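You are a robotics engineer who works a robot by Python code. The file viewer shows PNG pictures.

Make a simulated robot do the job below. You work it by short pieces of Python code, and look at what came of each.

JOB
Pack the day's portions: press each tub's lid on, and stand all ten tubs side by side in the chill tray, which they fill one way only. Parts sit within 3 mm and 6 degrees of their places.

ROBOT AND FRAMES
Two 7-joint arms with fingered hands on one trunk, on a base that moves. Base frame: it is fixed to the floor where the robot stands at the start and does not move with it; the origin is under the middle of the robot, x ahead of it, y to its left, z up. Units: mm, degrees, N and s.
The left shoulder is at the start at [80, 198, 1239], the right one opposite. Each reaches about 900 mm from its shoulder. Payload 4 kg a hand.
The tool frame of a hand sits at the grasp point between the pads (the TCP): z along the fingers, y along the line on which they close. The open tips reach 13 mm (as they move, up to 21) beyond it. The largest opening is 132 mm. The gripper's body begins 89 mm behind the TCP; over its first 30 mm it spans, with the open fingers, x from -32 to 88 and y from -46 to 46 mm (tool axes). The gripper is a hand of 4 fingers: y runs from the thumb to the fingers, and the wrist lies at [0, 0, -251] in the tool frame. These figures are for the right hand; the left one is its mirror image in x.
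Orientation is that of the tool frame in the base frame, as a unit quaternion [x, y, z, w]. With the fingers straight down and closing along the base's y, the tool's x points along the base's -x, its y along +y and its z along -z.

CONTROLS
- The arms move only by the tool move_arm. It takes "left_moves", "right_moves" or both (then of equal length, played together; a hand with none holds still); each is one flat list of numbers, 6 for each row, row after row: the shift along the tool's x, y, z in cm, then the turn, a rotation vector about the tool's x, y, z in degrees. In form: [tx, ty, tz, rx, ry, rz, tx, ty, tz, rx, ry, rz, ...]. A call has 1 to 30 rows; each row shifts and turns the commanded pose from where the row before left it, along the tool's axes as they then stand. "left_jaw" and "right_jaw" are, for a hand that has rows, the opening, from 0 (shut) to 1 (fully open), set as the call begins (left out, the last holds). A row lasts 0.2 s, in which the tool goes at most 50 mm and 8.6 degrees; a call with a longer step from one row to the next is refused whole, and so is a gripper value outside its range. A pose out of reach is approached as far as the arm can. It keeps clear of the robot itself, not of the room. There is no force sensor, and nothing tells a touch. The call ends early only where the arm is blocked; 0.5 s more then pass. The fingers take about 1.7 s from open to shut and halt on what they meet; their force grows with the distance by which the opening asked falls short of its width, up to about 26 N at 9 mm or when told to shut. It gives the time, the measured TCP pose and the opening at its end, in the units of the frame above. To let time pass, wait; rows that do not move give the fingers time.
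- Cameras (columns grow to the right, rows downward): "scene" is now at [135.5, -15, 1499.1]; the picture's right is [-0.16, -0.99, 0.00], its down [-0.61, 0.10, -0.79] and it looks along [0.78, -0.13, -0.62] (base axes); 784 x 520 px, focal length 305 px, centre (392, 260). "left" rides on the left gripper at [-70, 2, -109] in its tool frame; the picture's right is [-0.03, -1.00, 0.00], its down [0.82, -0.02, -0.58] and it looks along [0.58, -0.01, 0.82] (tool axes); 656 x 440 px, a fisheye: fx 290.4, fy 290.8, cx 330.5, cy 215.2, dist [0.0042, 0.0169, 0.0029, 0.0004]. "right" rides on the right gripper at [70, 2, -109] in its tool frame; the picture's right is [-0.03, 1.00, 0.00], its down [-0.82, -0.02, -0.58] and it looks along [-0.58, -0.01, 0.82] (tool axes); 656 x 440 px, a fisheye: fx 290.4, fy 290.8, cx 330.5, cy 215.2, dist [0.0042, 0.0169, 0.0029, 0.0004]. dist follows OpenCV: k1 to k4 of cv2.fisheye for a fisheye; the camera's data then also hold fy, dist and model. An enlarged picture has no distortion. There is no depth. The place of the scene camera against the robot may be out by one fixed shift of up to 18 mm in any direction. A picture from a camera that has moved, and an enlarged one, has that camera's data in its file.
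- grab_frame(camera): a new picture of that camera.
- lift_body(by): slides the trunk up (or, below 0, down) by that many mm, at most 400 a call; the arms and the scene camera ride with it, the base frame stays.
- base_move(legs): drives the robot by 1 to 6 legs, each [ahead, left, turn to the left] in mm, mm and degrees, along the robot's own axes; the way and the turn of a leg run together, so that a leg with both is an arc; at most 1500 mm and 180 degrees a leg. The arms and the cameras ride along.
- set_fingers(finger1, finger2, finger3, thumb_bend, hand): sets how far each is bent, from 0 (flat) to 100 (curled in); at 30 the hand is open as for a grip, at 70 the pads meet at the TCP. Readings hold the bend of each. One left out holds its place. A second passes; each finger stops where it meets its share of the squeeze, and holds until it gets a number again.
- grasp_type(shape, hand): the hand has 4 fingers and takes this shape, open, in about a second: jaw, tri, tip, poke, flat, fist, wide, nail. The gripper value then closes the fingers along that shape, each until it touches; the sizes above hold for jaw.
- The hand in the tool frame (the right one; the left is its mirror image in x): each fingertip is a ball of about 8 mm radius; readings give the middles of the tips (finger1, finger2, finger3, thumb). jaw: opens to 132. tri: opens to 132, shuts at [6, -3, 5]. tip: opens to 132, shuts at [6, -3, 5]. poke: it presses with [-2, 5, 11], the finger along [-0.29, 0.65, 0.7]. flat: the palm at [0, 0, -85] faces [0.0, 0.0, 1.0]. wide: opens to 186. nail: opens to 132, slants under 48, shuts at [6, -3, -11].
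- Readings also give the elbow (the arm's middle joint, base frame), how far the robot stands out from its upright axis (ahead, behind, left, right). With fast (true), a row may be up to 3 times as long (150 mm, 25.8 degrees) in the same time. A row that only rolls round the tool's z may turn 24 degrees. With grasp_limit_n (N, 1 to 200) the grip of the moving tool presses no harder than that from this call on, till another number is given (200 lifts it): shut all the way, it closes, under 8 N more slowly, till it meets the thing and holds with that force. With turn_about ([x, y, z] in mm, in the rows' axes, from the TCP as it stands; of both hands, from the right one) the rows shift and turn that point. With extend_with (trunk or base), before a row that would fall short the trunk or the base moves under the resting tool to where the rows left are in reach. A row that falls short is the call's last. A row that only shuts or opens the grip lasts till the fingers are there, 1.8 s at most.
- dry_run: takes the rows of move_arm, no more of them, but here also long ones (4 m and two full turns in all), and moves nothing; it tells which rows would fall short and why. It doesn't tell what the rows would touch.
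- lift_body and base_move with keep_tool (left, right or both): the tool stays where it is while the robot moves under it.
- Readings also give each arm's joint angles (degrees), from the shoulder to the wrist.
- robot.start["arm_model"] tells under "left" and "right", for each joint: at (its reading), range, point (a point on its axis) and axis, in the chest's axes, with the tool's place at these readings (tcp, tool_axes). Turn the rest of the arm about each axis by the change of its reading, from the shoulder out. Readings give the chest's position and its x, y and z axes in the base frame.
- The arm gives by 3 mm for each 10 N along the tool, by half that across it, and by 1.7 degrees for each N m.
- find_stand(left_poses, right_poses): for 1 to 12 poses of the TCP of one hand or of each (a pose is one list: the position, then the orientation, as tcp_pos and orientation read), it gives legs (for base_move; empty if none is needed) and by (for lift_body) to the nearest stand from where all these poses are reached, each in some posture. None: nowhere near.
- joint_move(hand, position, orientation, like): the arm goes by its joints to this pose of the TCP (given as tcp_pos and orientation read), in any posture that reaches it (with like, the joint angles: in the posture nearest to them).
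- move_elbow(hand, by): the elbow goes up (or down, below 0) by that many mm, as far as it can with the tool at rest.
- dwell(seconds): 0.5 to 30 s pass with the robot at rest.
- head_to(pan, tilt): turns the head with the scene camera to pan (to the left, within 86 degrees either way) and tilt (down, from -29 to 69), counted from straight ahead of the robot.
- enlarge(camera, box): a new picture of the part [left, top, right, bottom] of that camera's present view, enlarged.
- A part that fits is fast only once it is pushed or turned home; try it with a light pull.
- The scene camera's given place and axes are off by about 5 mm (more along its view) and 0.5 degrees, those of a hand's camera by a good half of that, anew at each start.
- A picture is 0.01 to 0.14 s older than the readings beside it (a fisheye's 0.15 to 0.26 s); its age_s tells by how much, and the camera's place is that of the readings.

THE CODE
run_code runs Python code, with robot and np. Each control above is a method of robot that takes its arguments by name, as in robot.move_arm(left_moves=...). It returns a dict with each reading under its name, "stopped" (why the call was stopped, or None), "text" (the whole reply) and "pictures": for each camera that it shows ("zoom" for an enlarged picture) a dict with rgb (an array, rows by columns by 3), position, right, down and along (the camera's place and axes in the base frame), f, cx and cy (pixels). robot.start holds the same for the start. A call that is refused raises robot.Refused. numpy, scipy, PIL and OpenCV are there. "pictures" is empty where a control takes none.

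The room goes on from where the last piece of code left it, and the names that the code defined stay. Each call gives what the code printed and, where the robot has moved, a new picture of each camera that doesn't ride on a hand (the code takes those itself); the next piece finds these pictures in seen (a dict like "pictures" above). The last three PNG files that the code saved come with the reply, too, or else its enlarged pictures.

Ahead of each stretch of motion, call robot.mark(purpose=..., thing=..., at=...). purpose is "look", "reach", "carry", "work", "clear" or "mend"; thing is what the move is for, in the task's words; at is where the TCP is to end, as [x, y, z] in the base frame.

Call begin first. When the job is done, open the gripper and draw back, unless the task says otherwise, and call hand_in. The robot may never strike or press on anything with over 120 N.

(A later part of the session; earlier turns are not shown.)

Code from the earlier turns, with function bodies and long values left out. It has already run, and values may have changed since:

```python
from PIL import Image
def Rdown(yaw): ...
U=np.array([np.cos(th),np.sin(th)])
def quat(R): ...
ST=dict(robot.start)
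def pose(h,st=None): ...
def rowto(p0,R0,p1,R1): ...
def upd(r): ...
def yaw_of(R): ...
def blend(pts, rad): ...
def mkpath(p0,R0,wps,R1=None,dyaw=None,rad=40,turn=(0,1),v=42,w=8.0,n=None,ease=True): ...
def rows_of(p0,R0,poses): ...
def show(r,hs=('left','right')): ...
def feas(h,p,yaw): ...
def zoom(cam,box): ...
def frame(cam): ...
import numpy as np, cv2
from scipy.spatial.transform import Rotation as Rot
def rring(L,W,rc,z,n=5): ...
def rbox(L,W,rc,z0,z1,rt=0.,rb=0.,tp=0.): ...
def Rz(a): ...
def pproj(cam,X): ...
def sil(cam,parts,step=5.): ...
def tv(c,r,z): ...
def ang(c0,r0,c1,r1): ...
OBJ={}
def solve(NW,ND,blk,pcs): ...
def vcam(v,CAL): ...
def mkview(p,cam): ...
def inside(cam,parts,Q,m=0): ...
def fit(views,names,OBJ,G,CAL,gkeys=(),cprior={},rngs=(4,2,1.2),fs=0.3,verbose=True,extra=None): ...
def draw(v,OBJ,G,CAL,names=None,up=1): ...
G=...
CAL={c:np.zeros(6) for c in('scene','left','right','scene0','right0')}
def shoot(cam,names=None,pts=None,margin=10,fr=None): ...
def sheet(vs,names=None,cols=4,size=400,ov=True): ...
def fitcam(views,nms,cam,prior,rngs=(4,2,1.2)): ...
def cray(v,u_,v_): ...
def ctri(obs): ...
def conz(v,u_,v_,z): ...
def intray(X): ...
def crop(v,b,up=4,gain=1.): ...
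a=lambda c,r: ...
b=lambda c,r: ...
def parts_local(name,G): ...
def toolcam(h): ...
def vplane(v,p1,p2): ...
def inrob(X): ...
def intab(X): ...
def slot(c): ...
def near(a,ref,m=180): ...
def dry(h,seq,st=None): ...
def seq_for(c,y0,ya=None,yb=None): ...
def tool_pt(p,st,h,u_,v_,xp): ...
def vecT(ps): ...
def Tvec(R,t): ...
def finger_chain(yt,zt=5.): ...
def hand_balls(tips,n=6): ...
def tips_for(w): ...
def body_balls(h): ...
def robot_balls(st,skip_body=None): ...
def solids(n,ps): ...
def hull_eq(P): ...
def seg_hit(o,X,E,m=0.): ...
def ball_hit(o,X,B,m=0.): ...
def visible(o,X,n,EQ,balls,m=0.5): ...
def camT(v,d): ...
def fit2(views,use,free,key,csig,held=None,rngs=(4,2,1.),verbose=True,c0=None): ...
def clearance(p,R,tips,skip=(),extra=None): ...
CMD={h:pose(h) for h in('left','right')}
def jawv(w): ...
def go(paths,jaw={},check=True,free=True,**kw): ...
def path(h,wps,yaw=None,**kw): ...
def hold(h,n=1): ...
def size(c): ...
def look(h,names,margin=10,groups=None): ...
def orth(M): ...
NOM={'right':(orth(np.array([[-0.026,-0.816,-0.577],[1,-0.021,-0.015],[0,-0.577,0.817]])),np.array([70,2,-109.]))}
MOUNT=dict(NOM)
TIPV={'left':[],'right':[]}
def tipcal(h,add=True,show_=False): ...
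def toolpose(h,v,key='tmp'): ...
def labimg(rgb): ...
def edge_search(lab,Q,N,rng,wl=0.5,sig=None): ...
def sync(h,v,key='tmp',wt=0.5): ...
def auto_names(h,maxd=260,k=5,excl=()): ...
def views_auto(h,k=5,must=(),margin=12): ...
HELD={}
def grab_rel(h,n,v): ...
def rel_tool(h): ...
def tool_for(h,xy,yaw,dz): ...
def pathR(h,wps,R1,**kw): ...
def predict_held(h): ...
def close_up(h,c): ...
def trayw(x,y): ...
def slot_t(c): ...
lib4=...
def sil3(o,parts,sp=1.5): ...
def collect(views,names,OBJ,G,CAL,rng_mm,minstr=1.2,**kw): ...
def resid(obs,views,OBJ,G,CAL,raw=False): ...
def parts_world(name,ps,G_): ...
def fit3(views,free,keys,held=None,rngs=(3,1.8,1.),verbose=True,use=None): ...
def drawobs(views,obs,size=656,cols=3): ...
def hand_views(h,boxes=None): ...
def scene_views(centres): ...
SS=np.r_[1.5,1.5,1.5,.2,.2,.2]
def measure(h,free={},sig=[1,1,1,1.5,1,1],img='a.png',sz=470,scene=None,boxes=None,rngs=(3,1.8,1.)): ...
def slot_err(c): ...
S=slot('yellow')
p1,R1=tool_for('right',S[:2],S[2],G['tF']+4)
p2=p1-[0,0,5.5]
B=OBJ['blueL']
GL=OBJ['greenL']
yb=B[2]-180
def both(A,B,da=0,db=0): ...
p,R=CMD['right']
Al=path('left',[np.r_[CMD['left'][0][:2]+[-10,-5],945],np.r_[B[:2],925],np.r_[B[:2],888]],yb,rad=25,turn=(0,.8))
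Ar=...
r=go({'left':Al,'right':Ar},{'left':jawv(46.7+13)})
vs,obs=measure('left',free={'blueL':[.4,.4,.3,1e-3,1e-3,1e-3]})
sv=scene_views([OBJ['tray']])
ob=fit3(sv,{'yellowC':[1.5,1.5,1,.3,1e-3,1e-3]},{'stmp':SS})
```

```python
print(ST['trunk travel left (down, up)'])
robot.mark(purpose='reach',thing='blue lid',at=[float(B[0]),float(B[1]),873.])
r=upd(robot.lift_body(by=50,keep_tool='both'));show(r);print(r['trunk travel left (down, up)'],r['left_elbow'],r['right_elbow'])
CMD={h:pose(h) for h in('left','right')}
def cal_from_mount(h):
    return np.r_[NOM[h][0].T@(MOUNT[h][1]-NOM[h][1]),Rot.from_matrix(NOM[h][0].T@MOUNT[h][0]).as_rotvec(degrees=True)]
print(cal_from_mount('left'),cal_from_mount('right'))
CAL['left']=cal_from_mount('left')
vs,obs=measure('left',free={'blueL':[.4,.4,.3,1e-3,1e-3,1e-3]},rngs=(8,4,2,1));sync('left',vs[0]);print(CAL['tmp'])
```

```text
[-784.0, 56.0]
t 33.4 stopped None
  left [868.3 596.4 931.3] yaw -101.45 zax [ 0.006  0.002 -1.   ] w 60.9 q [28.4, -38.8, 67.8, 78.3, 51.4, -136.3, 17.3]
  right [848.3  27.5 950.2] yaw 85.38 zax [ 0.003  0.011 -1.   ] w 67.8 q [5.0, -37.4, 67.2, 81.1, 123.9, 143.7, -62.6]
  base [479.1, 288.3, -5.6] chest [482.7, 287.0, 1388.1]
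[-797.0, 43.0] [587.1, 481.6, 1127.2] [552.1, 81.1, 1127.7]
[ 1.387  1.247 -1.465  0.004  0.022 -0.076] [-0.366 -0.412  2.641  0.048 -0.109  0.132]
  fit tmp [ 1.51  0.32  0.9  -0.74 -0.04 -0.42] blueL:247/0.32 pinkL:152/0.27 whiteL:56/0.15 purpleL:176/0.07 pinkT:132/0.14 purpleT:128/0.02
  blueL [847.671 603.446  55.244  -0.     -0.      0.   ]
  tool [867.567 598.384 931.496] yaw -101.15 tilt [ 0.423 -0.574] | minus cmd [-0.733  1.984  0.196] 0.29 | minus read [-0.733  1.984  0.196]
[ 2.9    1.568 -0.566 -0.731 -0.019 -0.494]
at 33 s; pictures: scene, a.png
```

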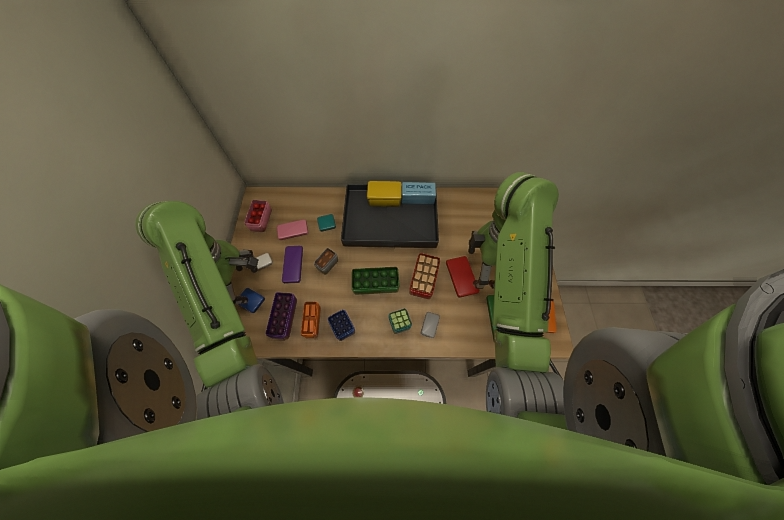

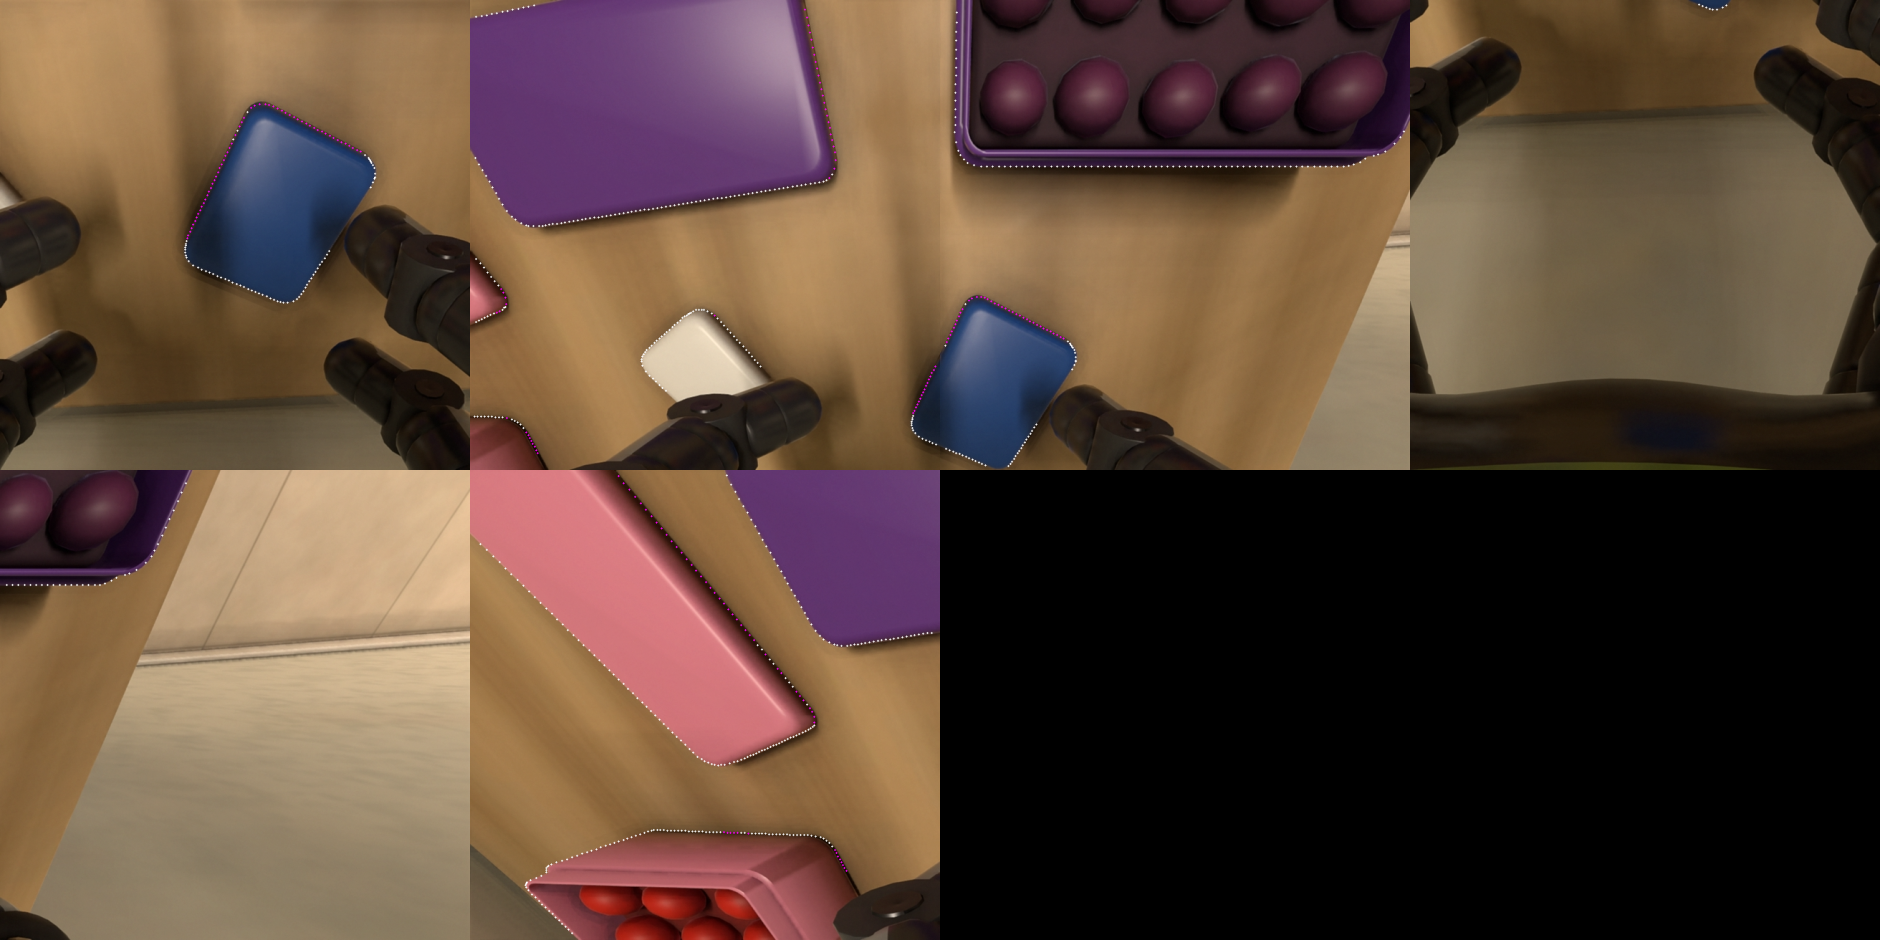

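```python
print(r['text'][-300:])
MROT={'left':np.array([-0.6,0,-0.45]),'right':np.array([0.35,-0.15,0.0])}
NOM0=dict(NOM)
for h in NOM: NOM[h]=(NOM0[h][0]@Rot.from_rotvec(np.radians(MROT[h])).as_matrix(),NOM0[h][1])
for h in TIPV:
    for v,_ in TIPV[h]: v['lab']=v['lab'][...,:3]
tipcal('right',add=False);tipcal('left',add=False)
def cal_from_mount(h):
    return np.r_[NOM0[h][0].T@(MOUNT[h][1]-NOM0[h][1]),Rot.from_matrix(NOM0[h][0].T@MOUNT[h][0]).as_rotvec(degrees=True)]
print(cal_from_mount('left'),cal_from_mount('right'))
r=upd(robot.move_elbow(hand='left',by=-40));show(r);print(r['left_elbow'],r['text'][-200:])
```

```text
he arm can: row 1
trunk travel left (down, up): [-797.0, 43.0]
robot x, y, heading: [479.1, 288.3, -5.6]
stands out: [464.0, 275.0, 403.0, 318.0]
chest position: [482.7, 287.0, 1388.1]
chest axes: [[0.995, -0.1001, -0.001], [0.1001, 0.995, -0.0002], [0.0011, 0.0001, 1.0]]
head pan, tilt: [0.1, 64.0]
mount right [-1.737 -0.112  2.016 -0.012 -0.079  0.114] res 0.08099310580568009
mount left [-0.761 -1.227 -0.653  0.053  0.025  0.122] res 0.1345321189274799
[ 1.248 -0.222 -0.95  -0.547  0.025 -0.328] [-0.068  0.252  2.651  0.338 -0.229  0.114]
t 34.6 stopped None
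  left [868.4 596.4 931.5] yaw -101.45 zax [ 0.003 -0.    -1.   ] w 60.9 q [28.4, -33.3, 60.4, 87.0, 62.5, -150.7, 28.4]
  right [848.2  27.7 950.3] yaw 85.38 zax [ 0.003  0.011 -1.   ] w 67.8 q [5.0, -42.4, 77.6, 76.0, 123.4, 144.4, -63.1]
  base [479.1, 288.3, -5.6] chest [482.4, 287.2, 1366.8]
[595.9, 480.2, 1090.7] .6]
stands out: [464.0, 275.0, 406.0, 318.0]
chest position: [482.4, 287.2, 1366.8]
chest axes: [[0.995, -0.1001, -0.0011], [0.1001, 0.995, -0.0002], [0.0011, 0.0001, 1.0]]
head pan, tilt: [0.1, 64.0]
at 35 s; pictures: scene
```

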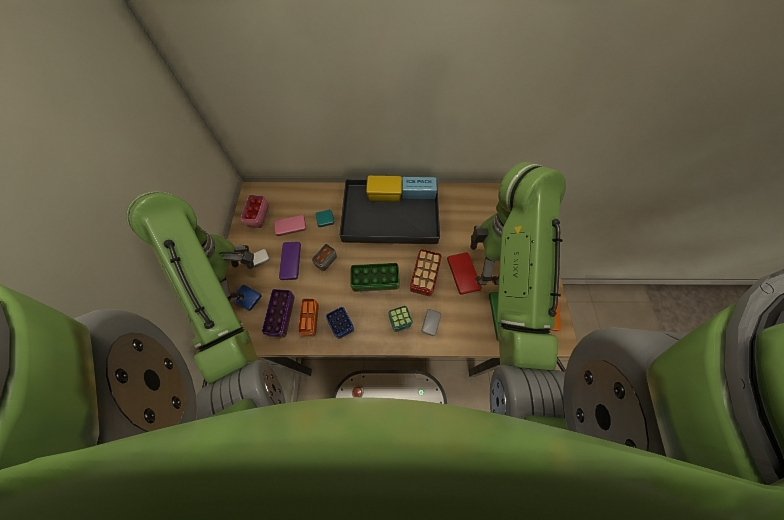

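```python
r=upd(robot.lift_body(by=60));show(r);print(r['trunk travel left (down, up)'])
CMD={h:pose(h) for h in('left','right')}
CAL['left']=cal_from_mount('left');CAL['right']=cal_from_mount('right')
vs,obs=measure('left',rngs=(6,3,1.5,1),img=None);sync('left',vs[0])
B=OBJ['blueL'];yb=B[2]-180
r=go({'left':path('left',[np.r_[B[:2]+[8,-2],925],np.r_[B[:2],905],np.r_[B[:2],885]],yb,rad=20,turn=(0,.7),v=30)})
vs,obs=measure('left',free={'blueL':[.4,.4,.3,1e-3,1e-3,1e-3]},rngs=(5,2.5,1.2));sync('left',vs[0]);print(CAL['tmp'])
```

```text
t 35.7 stopped None
  left [868.7 595.2 991.5] yaw -101.45 zax [ 0.003 -0.    -1.   ] w 60.9 q [28.4, -33.6, 61.0, 86.5, 62.2, -150.3, 28.1]
  right [ 848.1   25.8 1008.9] yaw 85.38 zax [ 0.003  0.011 -1.   ] w 67.8 q [5.0, -42.6, 78.0, 75.6, 123.6, 144.0, -62.9]
  base [479.0, 288.3, -5.6] chest [483.1, 286.8, 1424.1]
[-835.0, 5.0]
  fit tmp [ 0.46 -2.45  4.76 -0.15 -0.   -0.1 ] whiteL:129/0.17 blueL:280/0.15 pinkL:259/0.13 purpleL:259/0.04 pinkT:205/0.23 purpleT:140/0.08
  tool [867.647 597.679 986.651] yaw -101.37 tilt [ 0.132 -0.346] | minus cmd [-1.053  2.479 -4.849] 0.08 | minus read [-1.053  2.479 -4.849]
 left n=5 t=37.1 at [848.8 601.7 889.8] err [ 1.129 -1.746  4.8  ] rot [-0.155  0.048  0.038] w 60.9 q [31.0, -27.1, 37.7, 90.8, 44.9, -126.6, -15.2] chest 1424.5 out [464.0, 275.0, 409.0, 318.0]
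  fit tmp [ 3.73  2.84 -0.55  0.5   0.07 -0.13] blueL:282/0.08 purpleL:284/0.42 purpleT:104/0.35 pinkL:72/0.05
  blueL [847.98  603.791  55.315   0.     -0.      0.   ]
  tool [847.002 605.729 892.453] yaw -124.69 tilt [-0.338  0.098] | minus cmd [-0.669  2.283  7.453] 0.07 | minus read [-1.798  4.029  2.653]
[ 4.973  2.623 -1.497 -0.044  0.095 -0.461]
at 37 s; pictures: scene, a.png
```

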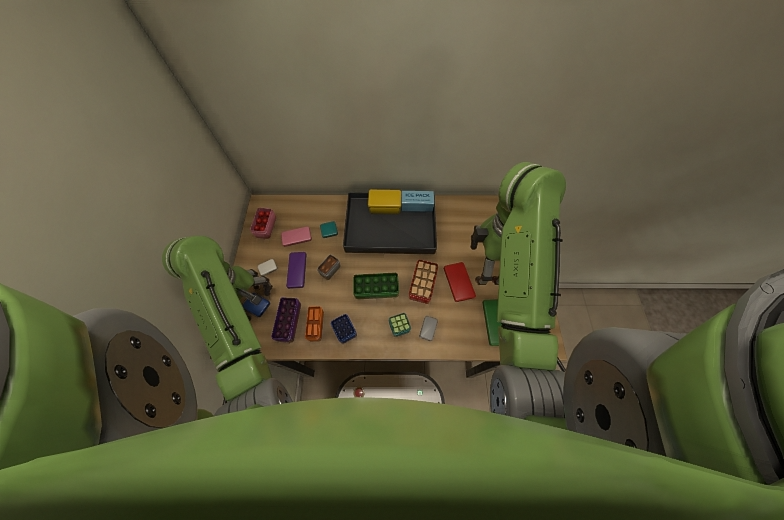

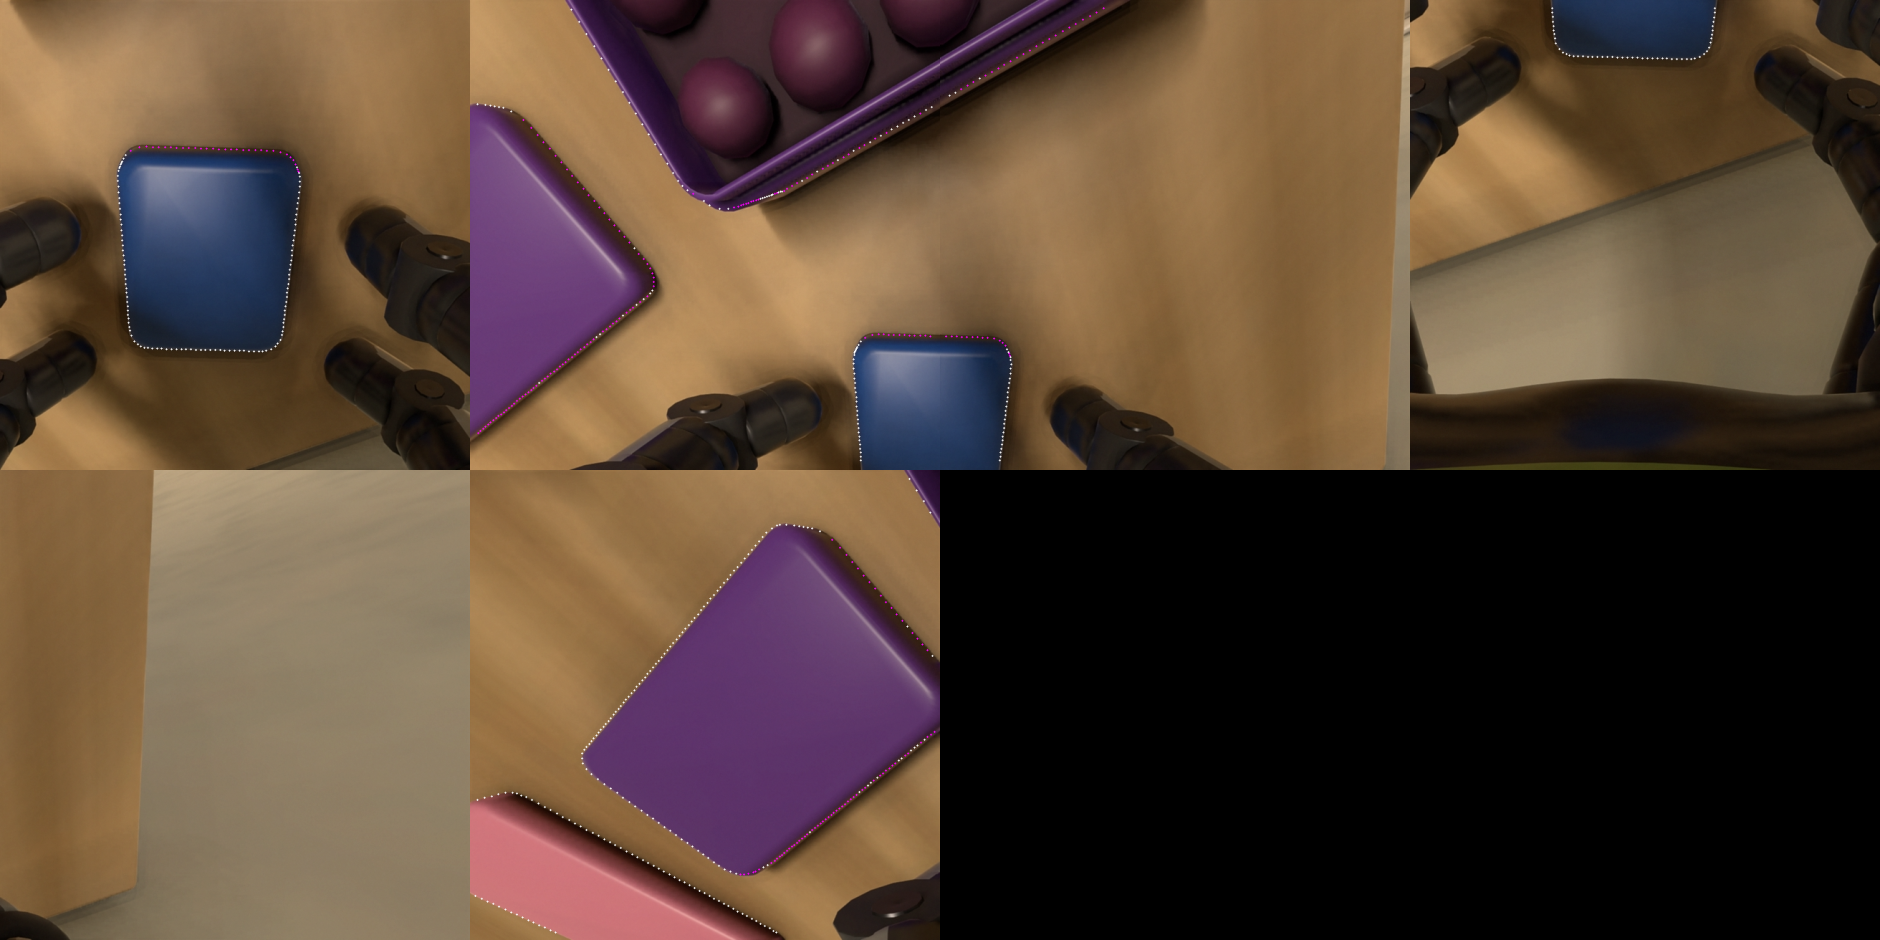

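```python
r=upd(robot.dwell(seconds=0.5));show(r,['left'])
vs,obs=measure('left',free={'blueL':[.4,.4,.3,1e-3,1e-3,1e-3]},rngs=(5,2.5,1.2),img=None);sync('left',vs[0]);print(CAL['tmp'])
```

```text
t 37.6 stopped None
  left [848.3 601.  890. ] yaw -124.72 zax [ 0.001 -0.002 -1.   ] w 60.9 q [30.9, -27.3, 37.8, 90.9, 44.9, -126.7, -15.1]
  base [479.0, 288.3, -5.6] chest [483.4, 286.8, 1424.4]
  fit tmp [ 2.89  1.54  0.48  0.27 -0.07 -0.11] blueL:287/0.10 purpleL:283/0.40 purpleT:105/0.29 pinkL:70/0.06
  blueL [848.04  603.995  55.322   0.     -0.      0.   ]
  tool [847.045 605.007 891.011] yaw -124.80 tilt [-0.178 -0.08 ] | minus cmd [ 0.043 -0.722 -1.442] -0.12 | minus read [-1.255  4.007  1.011]
[ 4.139  1.319 -0.468 -0.273 -0.041 -0.434]
at 38 s; pictures: scene, 596_zoom.png, 597_zoom.png, 598_zoom.png
```

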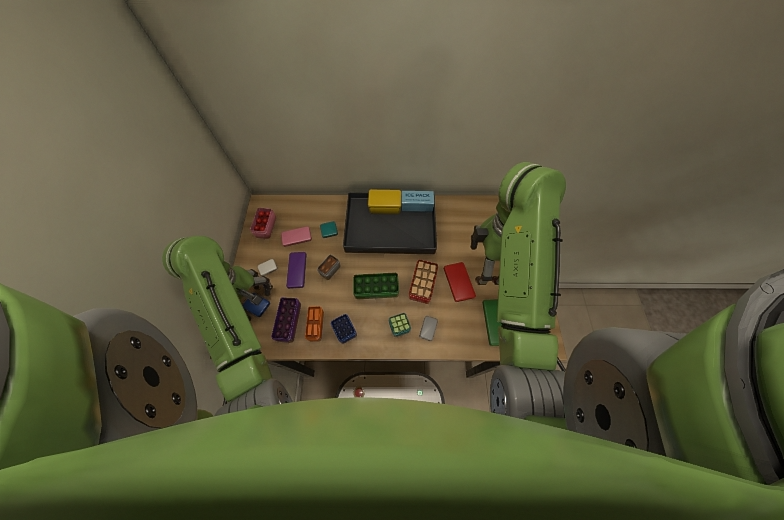

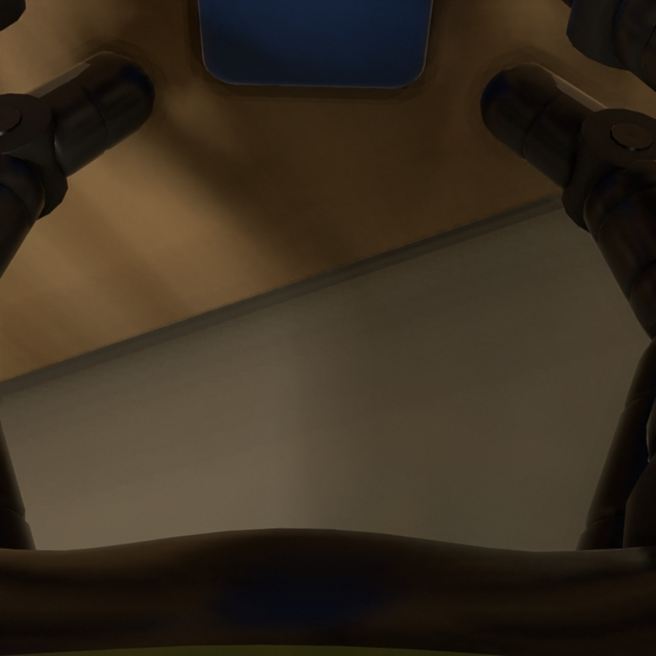

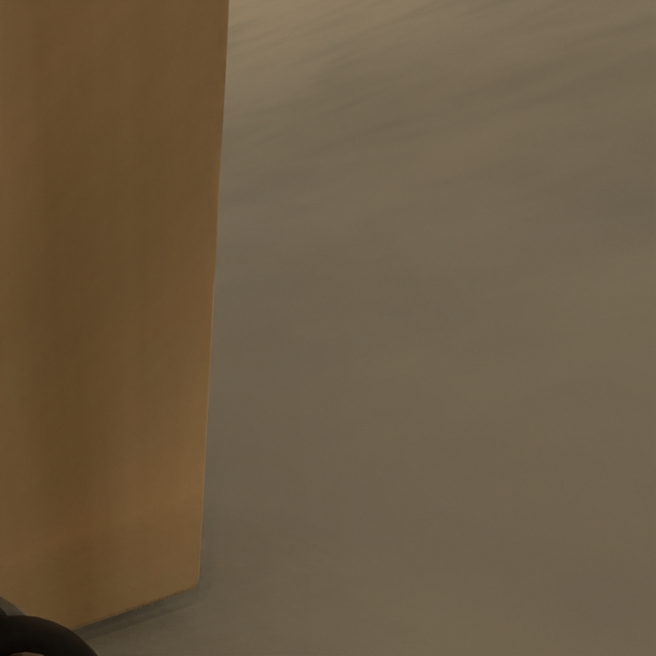

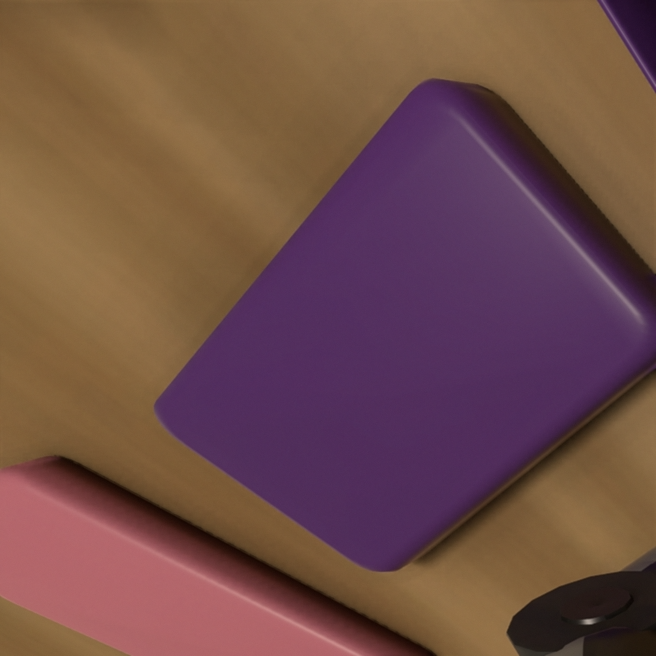

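```python
_es=edge_search
def collect_patch():
    src=lib4[lib4.index('def collect'):lib4.index('def resid')]
    src=src.replace("off,st,ok=edge_search(v['lab'],Q,N,max(2.,rng_mm*np.median(sc)))",
    "rp=max(2.,rng_mm*np.median(sc));off,st,ok=edge_search(v['lab'],Q,N,rp)\n            low=(X[:,2]<G['z0']+2.)&(n[-1]=='L')\n            if low.any(): off[low],st[low],ok[low]=edge_search(v['lab'][...,:3],Q[low],N[low],rp)")
    return src
exec(collect_patch())
def settle(P,n=2):
    P=list(P);return P+[P[-1]]*n
CAL['left']=np.r_[3.0,0.8,-0.6,-.4,0,-.42]
ZP=874.0
B=OBJ['blueL']
r=go({'left':path('left',[np.r_[B[:2],882],np.r_[B[:2],ZP]],B[2]-180,rad=5,v=9,turn=(0,.5))})
r=go({'left':hold('left',2)},{'left':0.},check=False)
print(r['left_fingertips'],r['left_bend'])
vs,obs=measure('left',free={'blueL':[2.5,2.5,2,.7,.7,.7]},rngs=(5,2.5,1.2));grab_rel('left','blueL',vs[0])
print(toolpose('left',vs[0])[0],CMD['left'][0],pose('left')[0])
```

```text
left n=3 t=38.6 at [850.4 599.8 873.4] err [ 2.36  -4.195 -0.6  ] rot [-0.101 -0.053 -0.039] w 60.9 q [30.7, -26.1, 35.3, 89.6, 42.4, -122.5, -17.3] chest 1424.5 out [464.0, 275.0, 407.0, 318.0]
 left n=2 t=40.1 at [850.9 599.4 873.4] err [ 2.86  -4.595 -0.6  ] rot [-0.15  -0.208 -0.039] w 41.2 q [30.7, -26.1, 35.3, 89.7, 42.5, -122.5, -17.4] chest 1424.4 out [464.0, 275.0, 405.0, 318.0]
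[[-18.5, 30.1, 4.3], [18.8, 28.7, 5.1], [18.0, -28.0, 4.1], [-18.4, -26.3, 3.7]] [57.0, 58.0, 59.0, 58.0]
  fit tmp [ 1.32  2.29 -0.75  0.23  0.01  0.13] blueL:188/0.08 purpleL:278/0.26 purpleT:104/0.38 pinkL:35/0.11
  blueL [849.943 604.078  57.125   0.495  -0.345   0.565]
  in tool blueL [ 1.039  1.496 15.757] x axis [ 0.999 -0.035  0.006] z axis [ 0.006  0.009 -1.   ]
[848.105 604.174 875.328] [848.04  603.995 874.   ] [850.9 599.4 873.4]
at 40 s; pictures: scene, a.png
```

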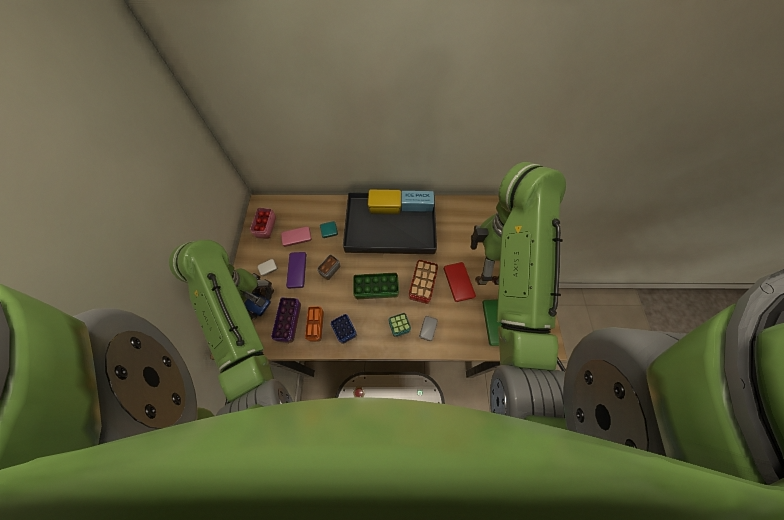

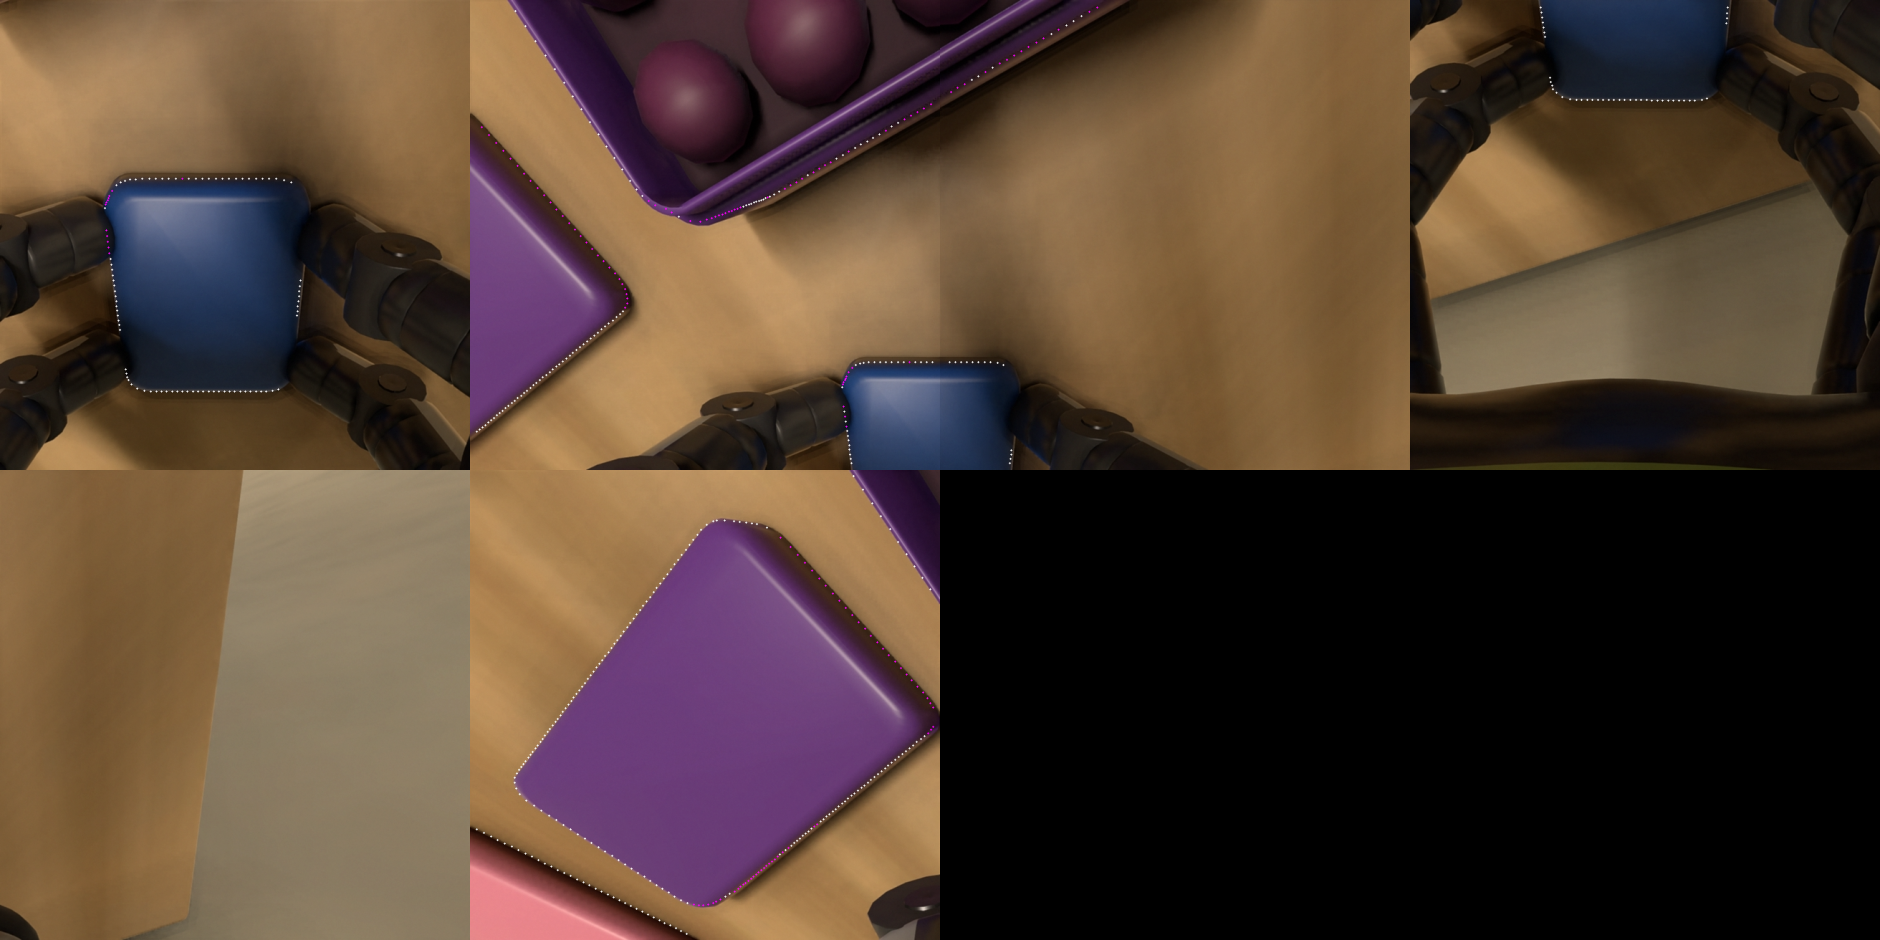

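```python
src=collect_patch()
src=src.replace("N=N[ok],sc=sc[ok]))","N=N[ok],sc=sc[ok],W=edge_w(n,X[ok],n3[ok])))")
def edge_w(n,X,n3):
    zb=G['z0']+(OBJ[n][3] if len(OBJ[n])>3 else 0)+(G['tF'] if n=='ice' else 0)
    low=(X[:,2]-zb<2.)&(n3[:,2]<0);graz=abs(n3[:,2])<0.5;w=np.ones(len(X))
    if n=='tray': w[low]=0.7;return w
    w[low]=0.35 if n[-1] in 'TC' else 0.6
    w[low&graz]=0.15
    return w
exec(src)
vs,obs=measure('left',free={'blueL':[1,1,1,.3,.3,.3]},rngs=(2.5,1.2),img=None);grab_rel('left','blueL',vs[0])
print(toolpose('left',vs[0])[0])
p,R=CMD['left']
T=OBJ['blueT'];pt,Rt_=tool_for('left',T[:2],T[2]-180,G['H']+10)
robot.mark(purpose='carry',thing='blue lid',at=[float(a) for a in pt])
zc=pt[2]+10
P=pathR('left',[np.r_[p[:2],zc+2],np.r_[835,490,zc+2],np.r_[pt[:2],zc],pt],Rt_,rad=[28,60,9],turn=(.2,.85),v=34)
print([clearance(a,b,ST['left_fingertips'],['blueL']) for a,b in P])
r=go({'left':settle(P)})
print(r['left_fingertips'])
vs,obs=measure('left',free={'blueT':[.3,.3,.2,1e-3,1e-3,1e-3]},scene=[T,[900,250]],sig=[.7,.7,.7,1,.4,.4]);sync('left',vs[0])
print('lid-tub',OBJ['blueL'][:2]-OBJ['blueT'][:2],(OBJ['blueL'][2]-OBJ['blueT'][2]+90)%180-90)
```

```text
fit tmp [ 0.4   0.46  0.16 -0.14 -0.12 -0.02] blueL:183/0.05 purpleL:277/0.35 purpleT:102/0.34 pinkL:34/0.10
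  blueL [850.549 602.899  57.106  -0.242  -0.192   0.426]
  in tool blueL [ 0.553  1.376 15.168] x axis [ 0.999 -0.034  0.009] z axis [ 0.009  0.012 -1.   ]
  in tool blueL [ 0.553  1.376 15.168] x axis [ 0.999 -0.034  0.009] z axis [ 0.009  0.012 -1.   ]
[848.991 603.267 873.992]
[[], [], [], [], [], [], [], [], [], [], [], [], [], [], [], [], [], [], [], [], [], [], [('blueT', 13.4)]]
left hand would fall short: row 22 (row 22: joint 2, 7 at its end (1 is at the shoulder); short by 30.0 mm and 0.0 degrees; another posture of the arm reaches the last pose; with extend_with the robot looks for a place from which the rows are in reach)
left fingertips at the last pose, as now bent (base frame): [[764.0, 401.0, 921.0], [731.0, 387.0, 921.0], [752.0, 335.0, 922.0], [785.0, 349.0, 921.0]]
Traceback (most recent call last):
  File "code57", line 20, in <module>
    r=go({'left':settle(P)})
  File "code36", line 12, in go
    if 'fall short' in t: print(t);raise RuntimeError('dry run falls short')
                                   ^^^^^^^^^^^^^^^^^^^^^^^^^^^^^^^^^^^^^^^^^
RuntimeError: dry run falls short
at 40 s; pictures: scene, 613_zoom.png, 614_zoom.png, 615_zoom.png
```

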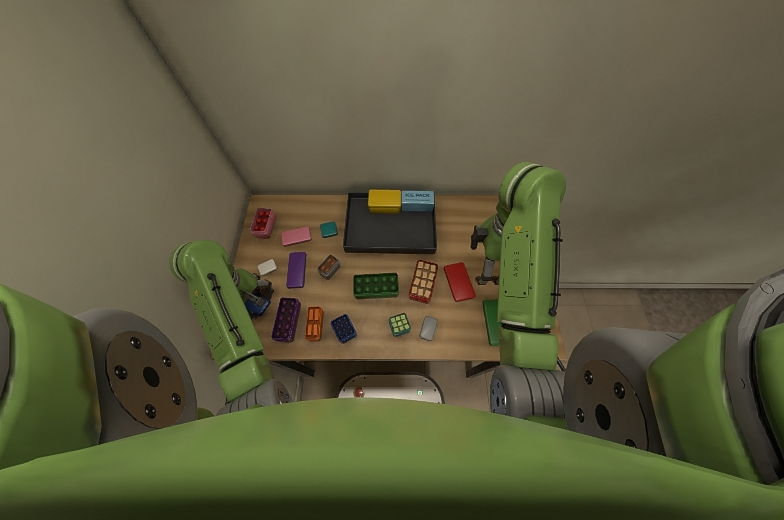

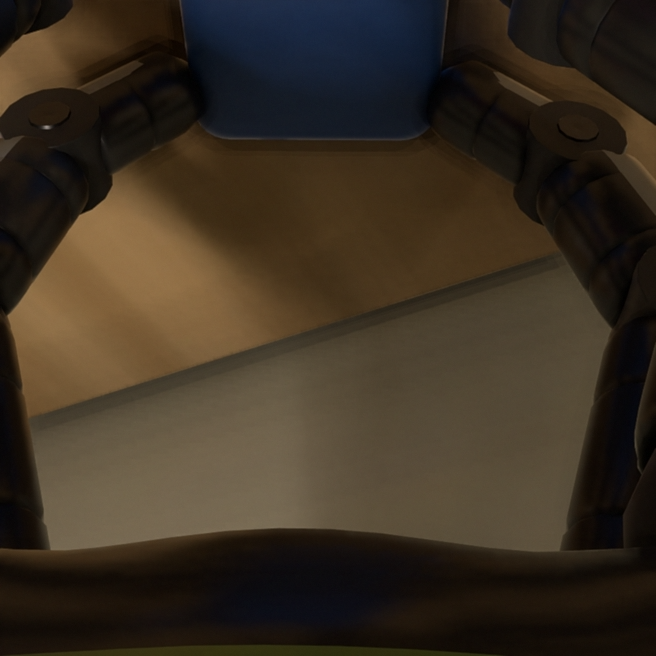

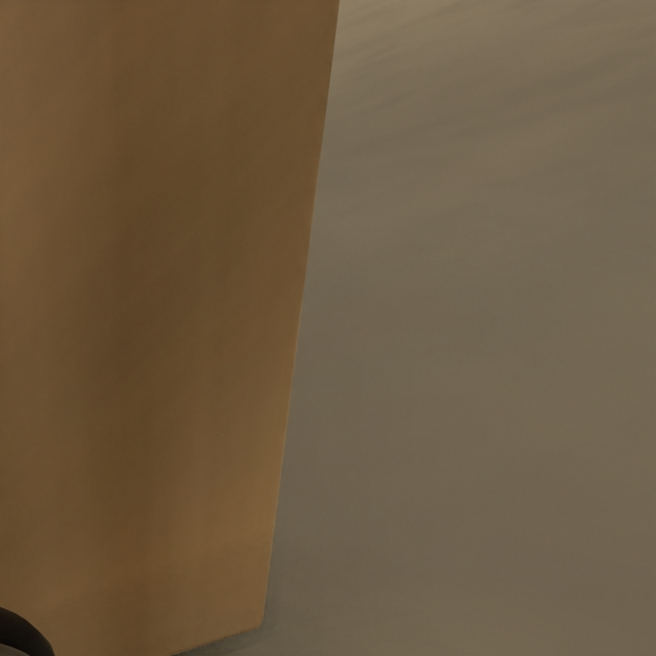

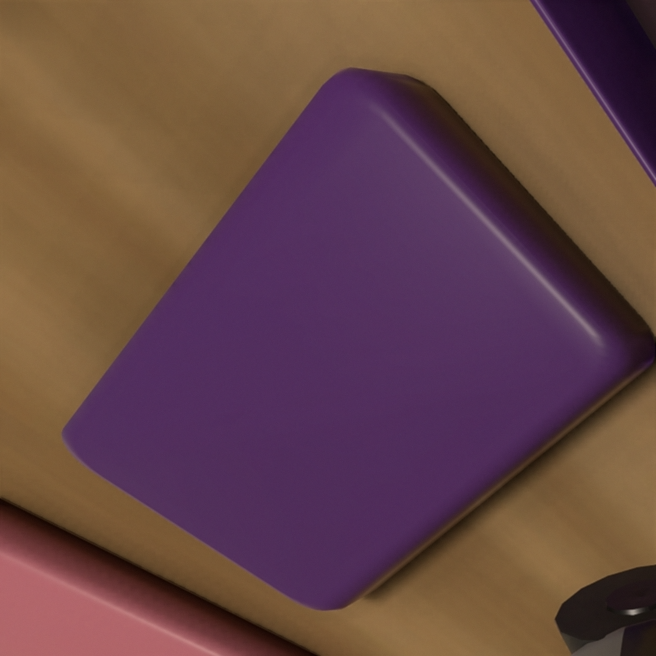

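```python
def tool_for(h,xy,yaw,dz,tyaw):
    """upright tool pose that puts the held thing's lid at xy, its base at dz; tyaw: the rough tool yaw wanted"""
    Rt,tt=rel_tool(h);n=HELD[h][0];hh=5. if n[-1]=='L' else 38.
    oy=Tvec(Rdown(0)@Rt,np.zeros(3))[2];ty=near(yaw-oy,tyaw,90 if n.startswith('teal') else 180)
    assert abs(ty-tyaw)<20,(ty,tyaw)
    R=Rdown(ty);return np.r_[xy,G['z0']+dz+hh]-R@(tt+Rt[:,2]*hh),R
_sync=sync
def sync(h,v,key='tmp',wt=0.8): return _sync(h,v,key,wt)
pt,Rt_=tool_for('left',T[:2],T[2],G['H']+10,-156)
robot.mark(purpose='carry',thing='blue lid',at=[float(a) for a in pt])
zc=pt[2]+10
P=pathR('left',[np.r_[p[:2],zc+2],np.r_[835,490,zc+2],np.r_[pt[:2],zc],pt],Rt_,rad=[28,60,9],turn=(.2,.85),v=34)
print([(a.round(),clearance(a,b,ST['left_fingertips'],['blueL'])) for a,b in P])
r=go({'left':settle(P)})
print(r['left_fingertips'])
vs,obs=measure('left',free={'blueT':[.3,.3,.2,1e-3,1e-3,1e-3]},scene=[T,[900,250]],sig=[.7,.7,.7,1,.4,.4],rngs=(5,2.5,1.2));sync('left',vs[0])
print('lid-tub',OBJ['blueL'][:2]-OBJ['blueT'][:2],(OBJ['blueL'][2]-OBJ['blueT'][2]+90)%180-90)
```

```text
[(array([848., 604., 891.]), []), (array([848., 602., 923.]), []), (array([845., 578., 938.]), []), (array([841., 547., 938.]), []), (array([836., 516., 938.]), []), (array([826., 486., 938.]), []), (array([812., 458., 938.]), []), (array([795., 431., 937.]), []), (array([778., 405., 937.]), []), (array([760., 379., 936.]), []), (array([756., 373., 926.]), [('blueT', 12.9)])]
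 left n=13 t=42.8 at [757.5 367.8 925.5] err [ 1.537 -5.226 -0.847] rot [-0.     0.     0.218] w 40.8 q [-25.6, -49.2, 46.9, 105.9, 47.0, -130.1, 10.8] chest 1419.1 out [464.0, 275.0, 328.0, 318.0]
[[-18.5, 30.1, 4.3], [18.8, 28.7, 5.1], [18.0, -28.0, 4.1], [-18.4, -26.3, 3.7]]
  fit tmp [-0.33 -2.22 -1.92 -0.15  0.12  0.12] blueL:170/0.09 orangeT:83/0.10 blueT:130/0.56 greenT:131/0.16 tealT:247/0.22 pinkL:57/0.10 tealL:41/0.05 purpleL:168/0.05 greyT:155/0.06 tray:24/0.11 greyL:27/0.16 redT:119/0.56
  fit stmp [-0.25 -0.35  0.57 -0.02  0.    0.01] greenT:281/0.38 tealT:102/0.15 tealL:48/0.08 redL:28/0.07 redT:253/0.11 tray:217/0.09
  blueT [757.247 372.13   23.986   0.      0.      0.   ]
  blueL [756.873 369.37   24.325  51.633   0.664   0.511]
  in tool blueL [-0.121  1.595 14.242] x axis [ 0.999 -0.034  0.007] z axis [ 0.008  0.013 -1.   ]
  tool [756.333 370.858 924.955] yaw -157.65 tilt [ 0.026 -0.037] | minus cmd [ 0.37  -2.168 -1.391] 0.31 | minus read [-1.167  3.058 -0.545]
lid-tub [-0.374 -2.76 ] 0.33816338823396563
at 43 s; pictures: scene, a.png
```

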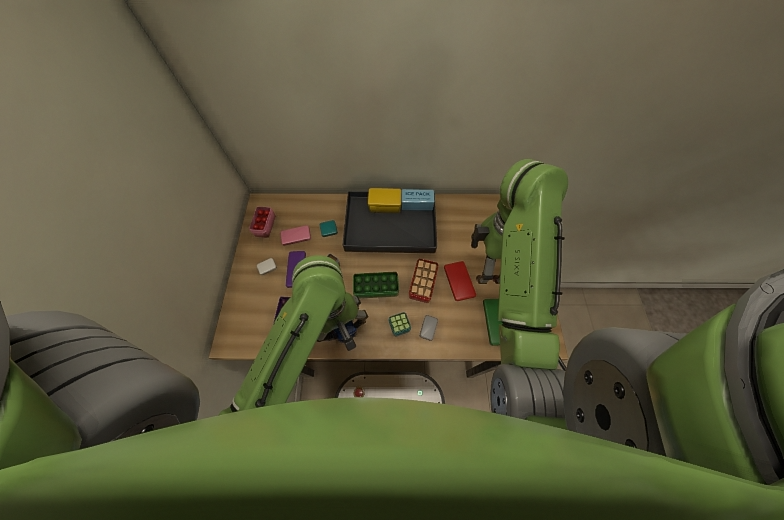

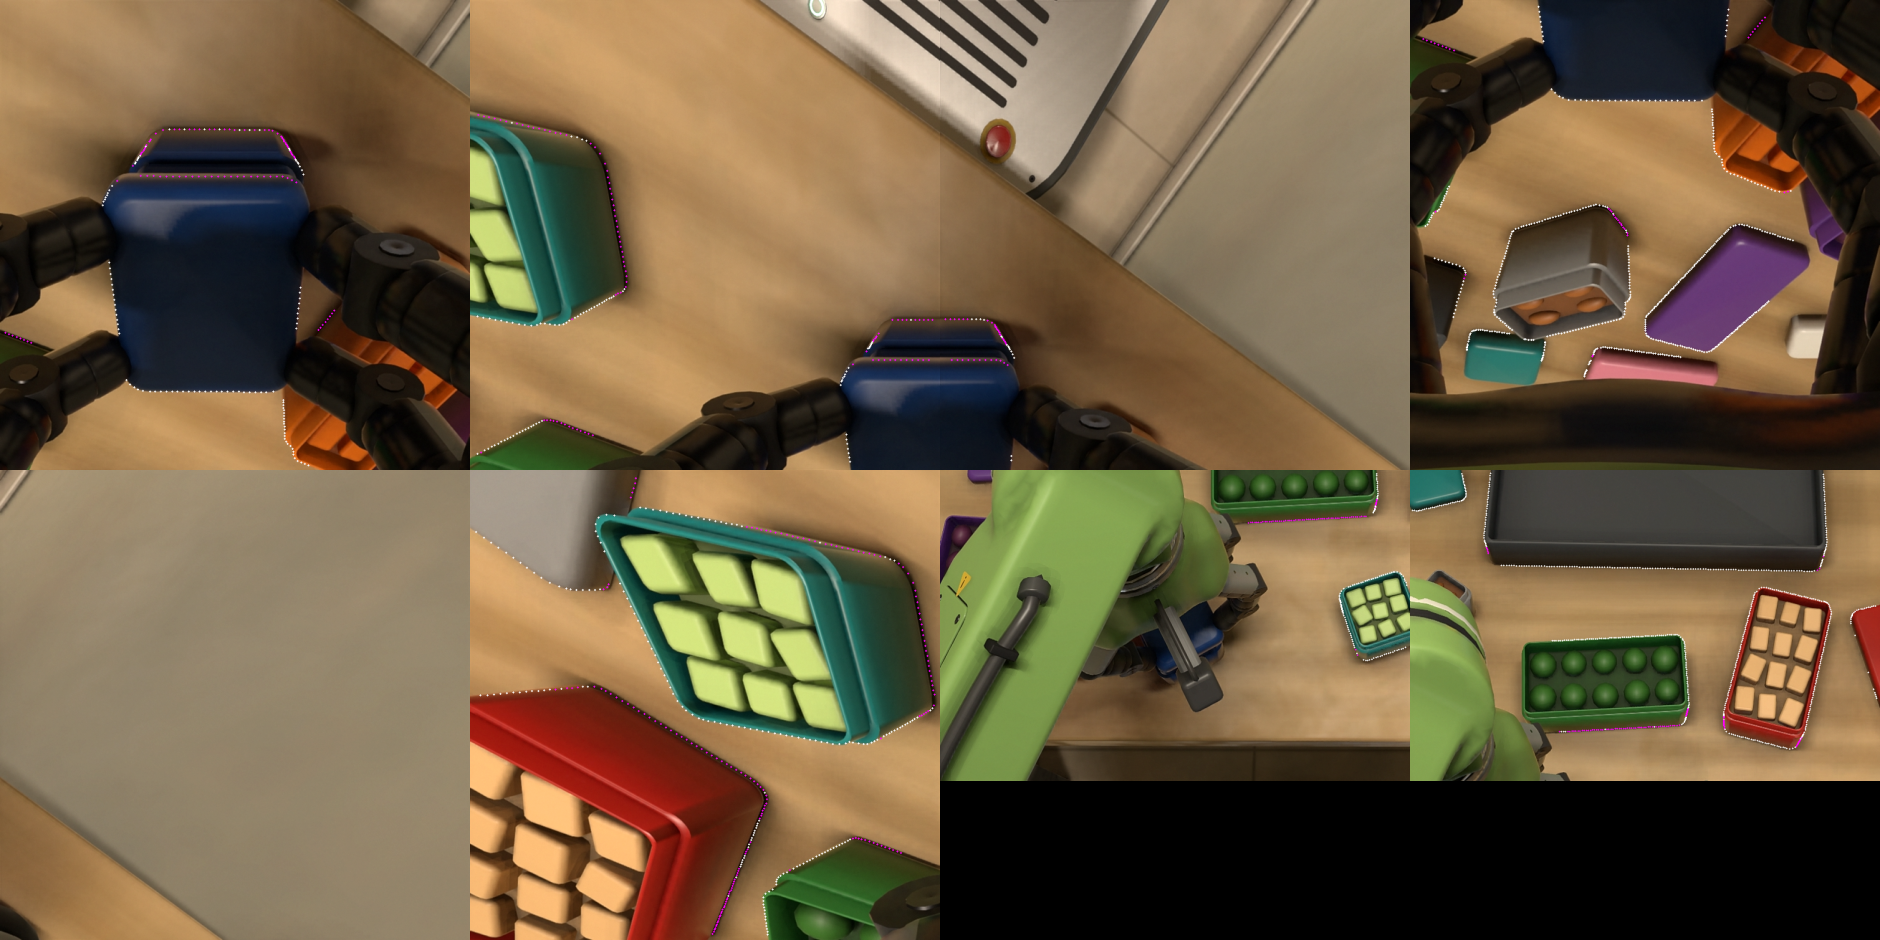

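```python
def closeup(h,box,names,gain=2.2,up=2):
    v=mkview(zoom(h,box),'tmp');im=np.clip(v['rgb']*gain,0,255).astype(np.uint8);im=cv2.resize(im,None,fx=up,fy=up,interpolation=cv2.INTER_CUBIC);cam=vcam(v,CAL)
    for n,col in zip(names,[(255,255,0),(0,255,255),(255,0,255),(0,255,0)]):
        I,J,T_,X,K=sil3(cam[0],parts_world(n,OBJ[n],G),1.2)
        for q in pproj(cam,X)*up:
            if abs(q).max()<1e4: cv2.circle(im,(int(q[0]),int(q[1])),1,col,-1)
    return im
Image.fromarray(closeup('left',[265,85,385,205],['blueL','blueT'])[:900]).save('a.png')
```

```text
at 43 s; pictures: a.png
```

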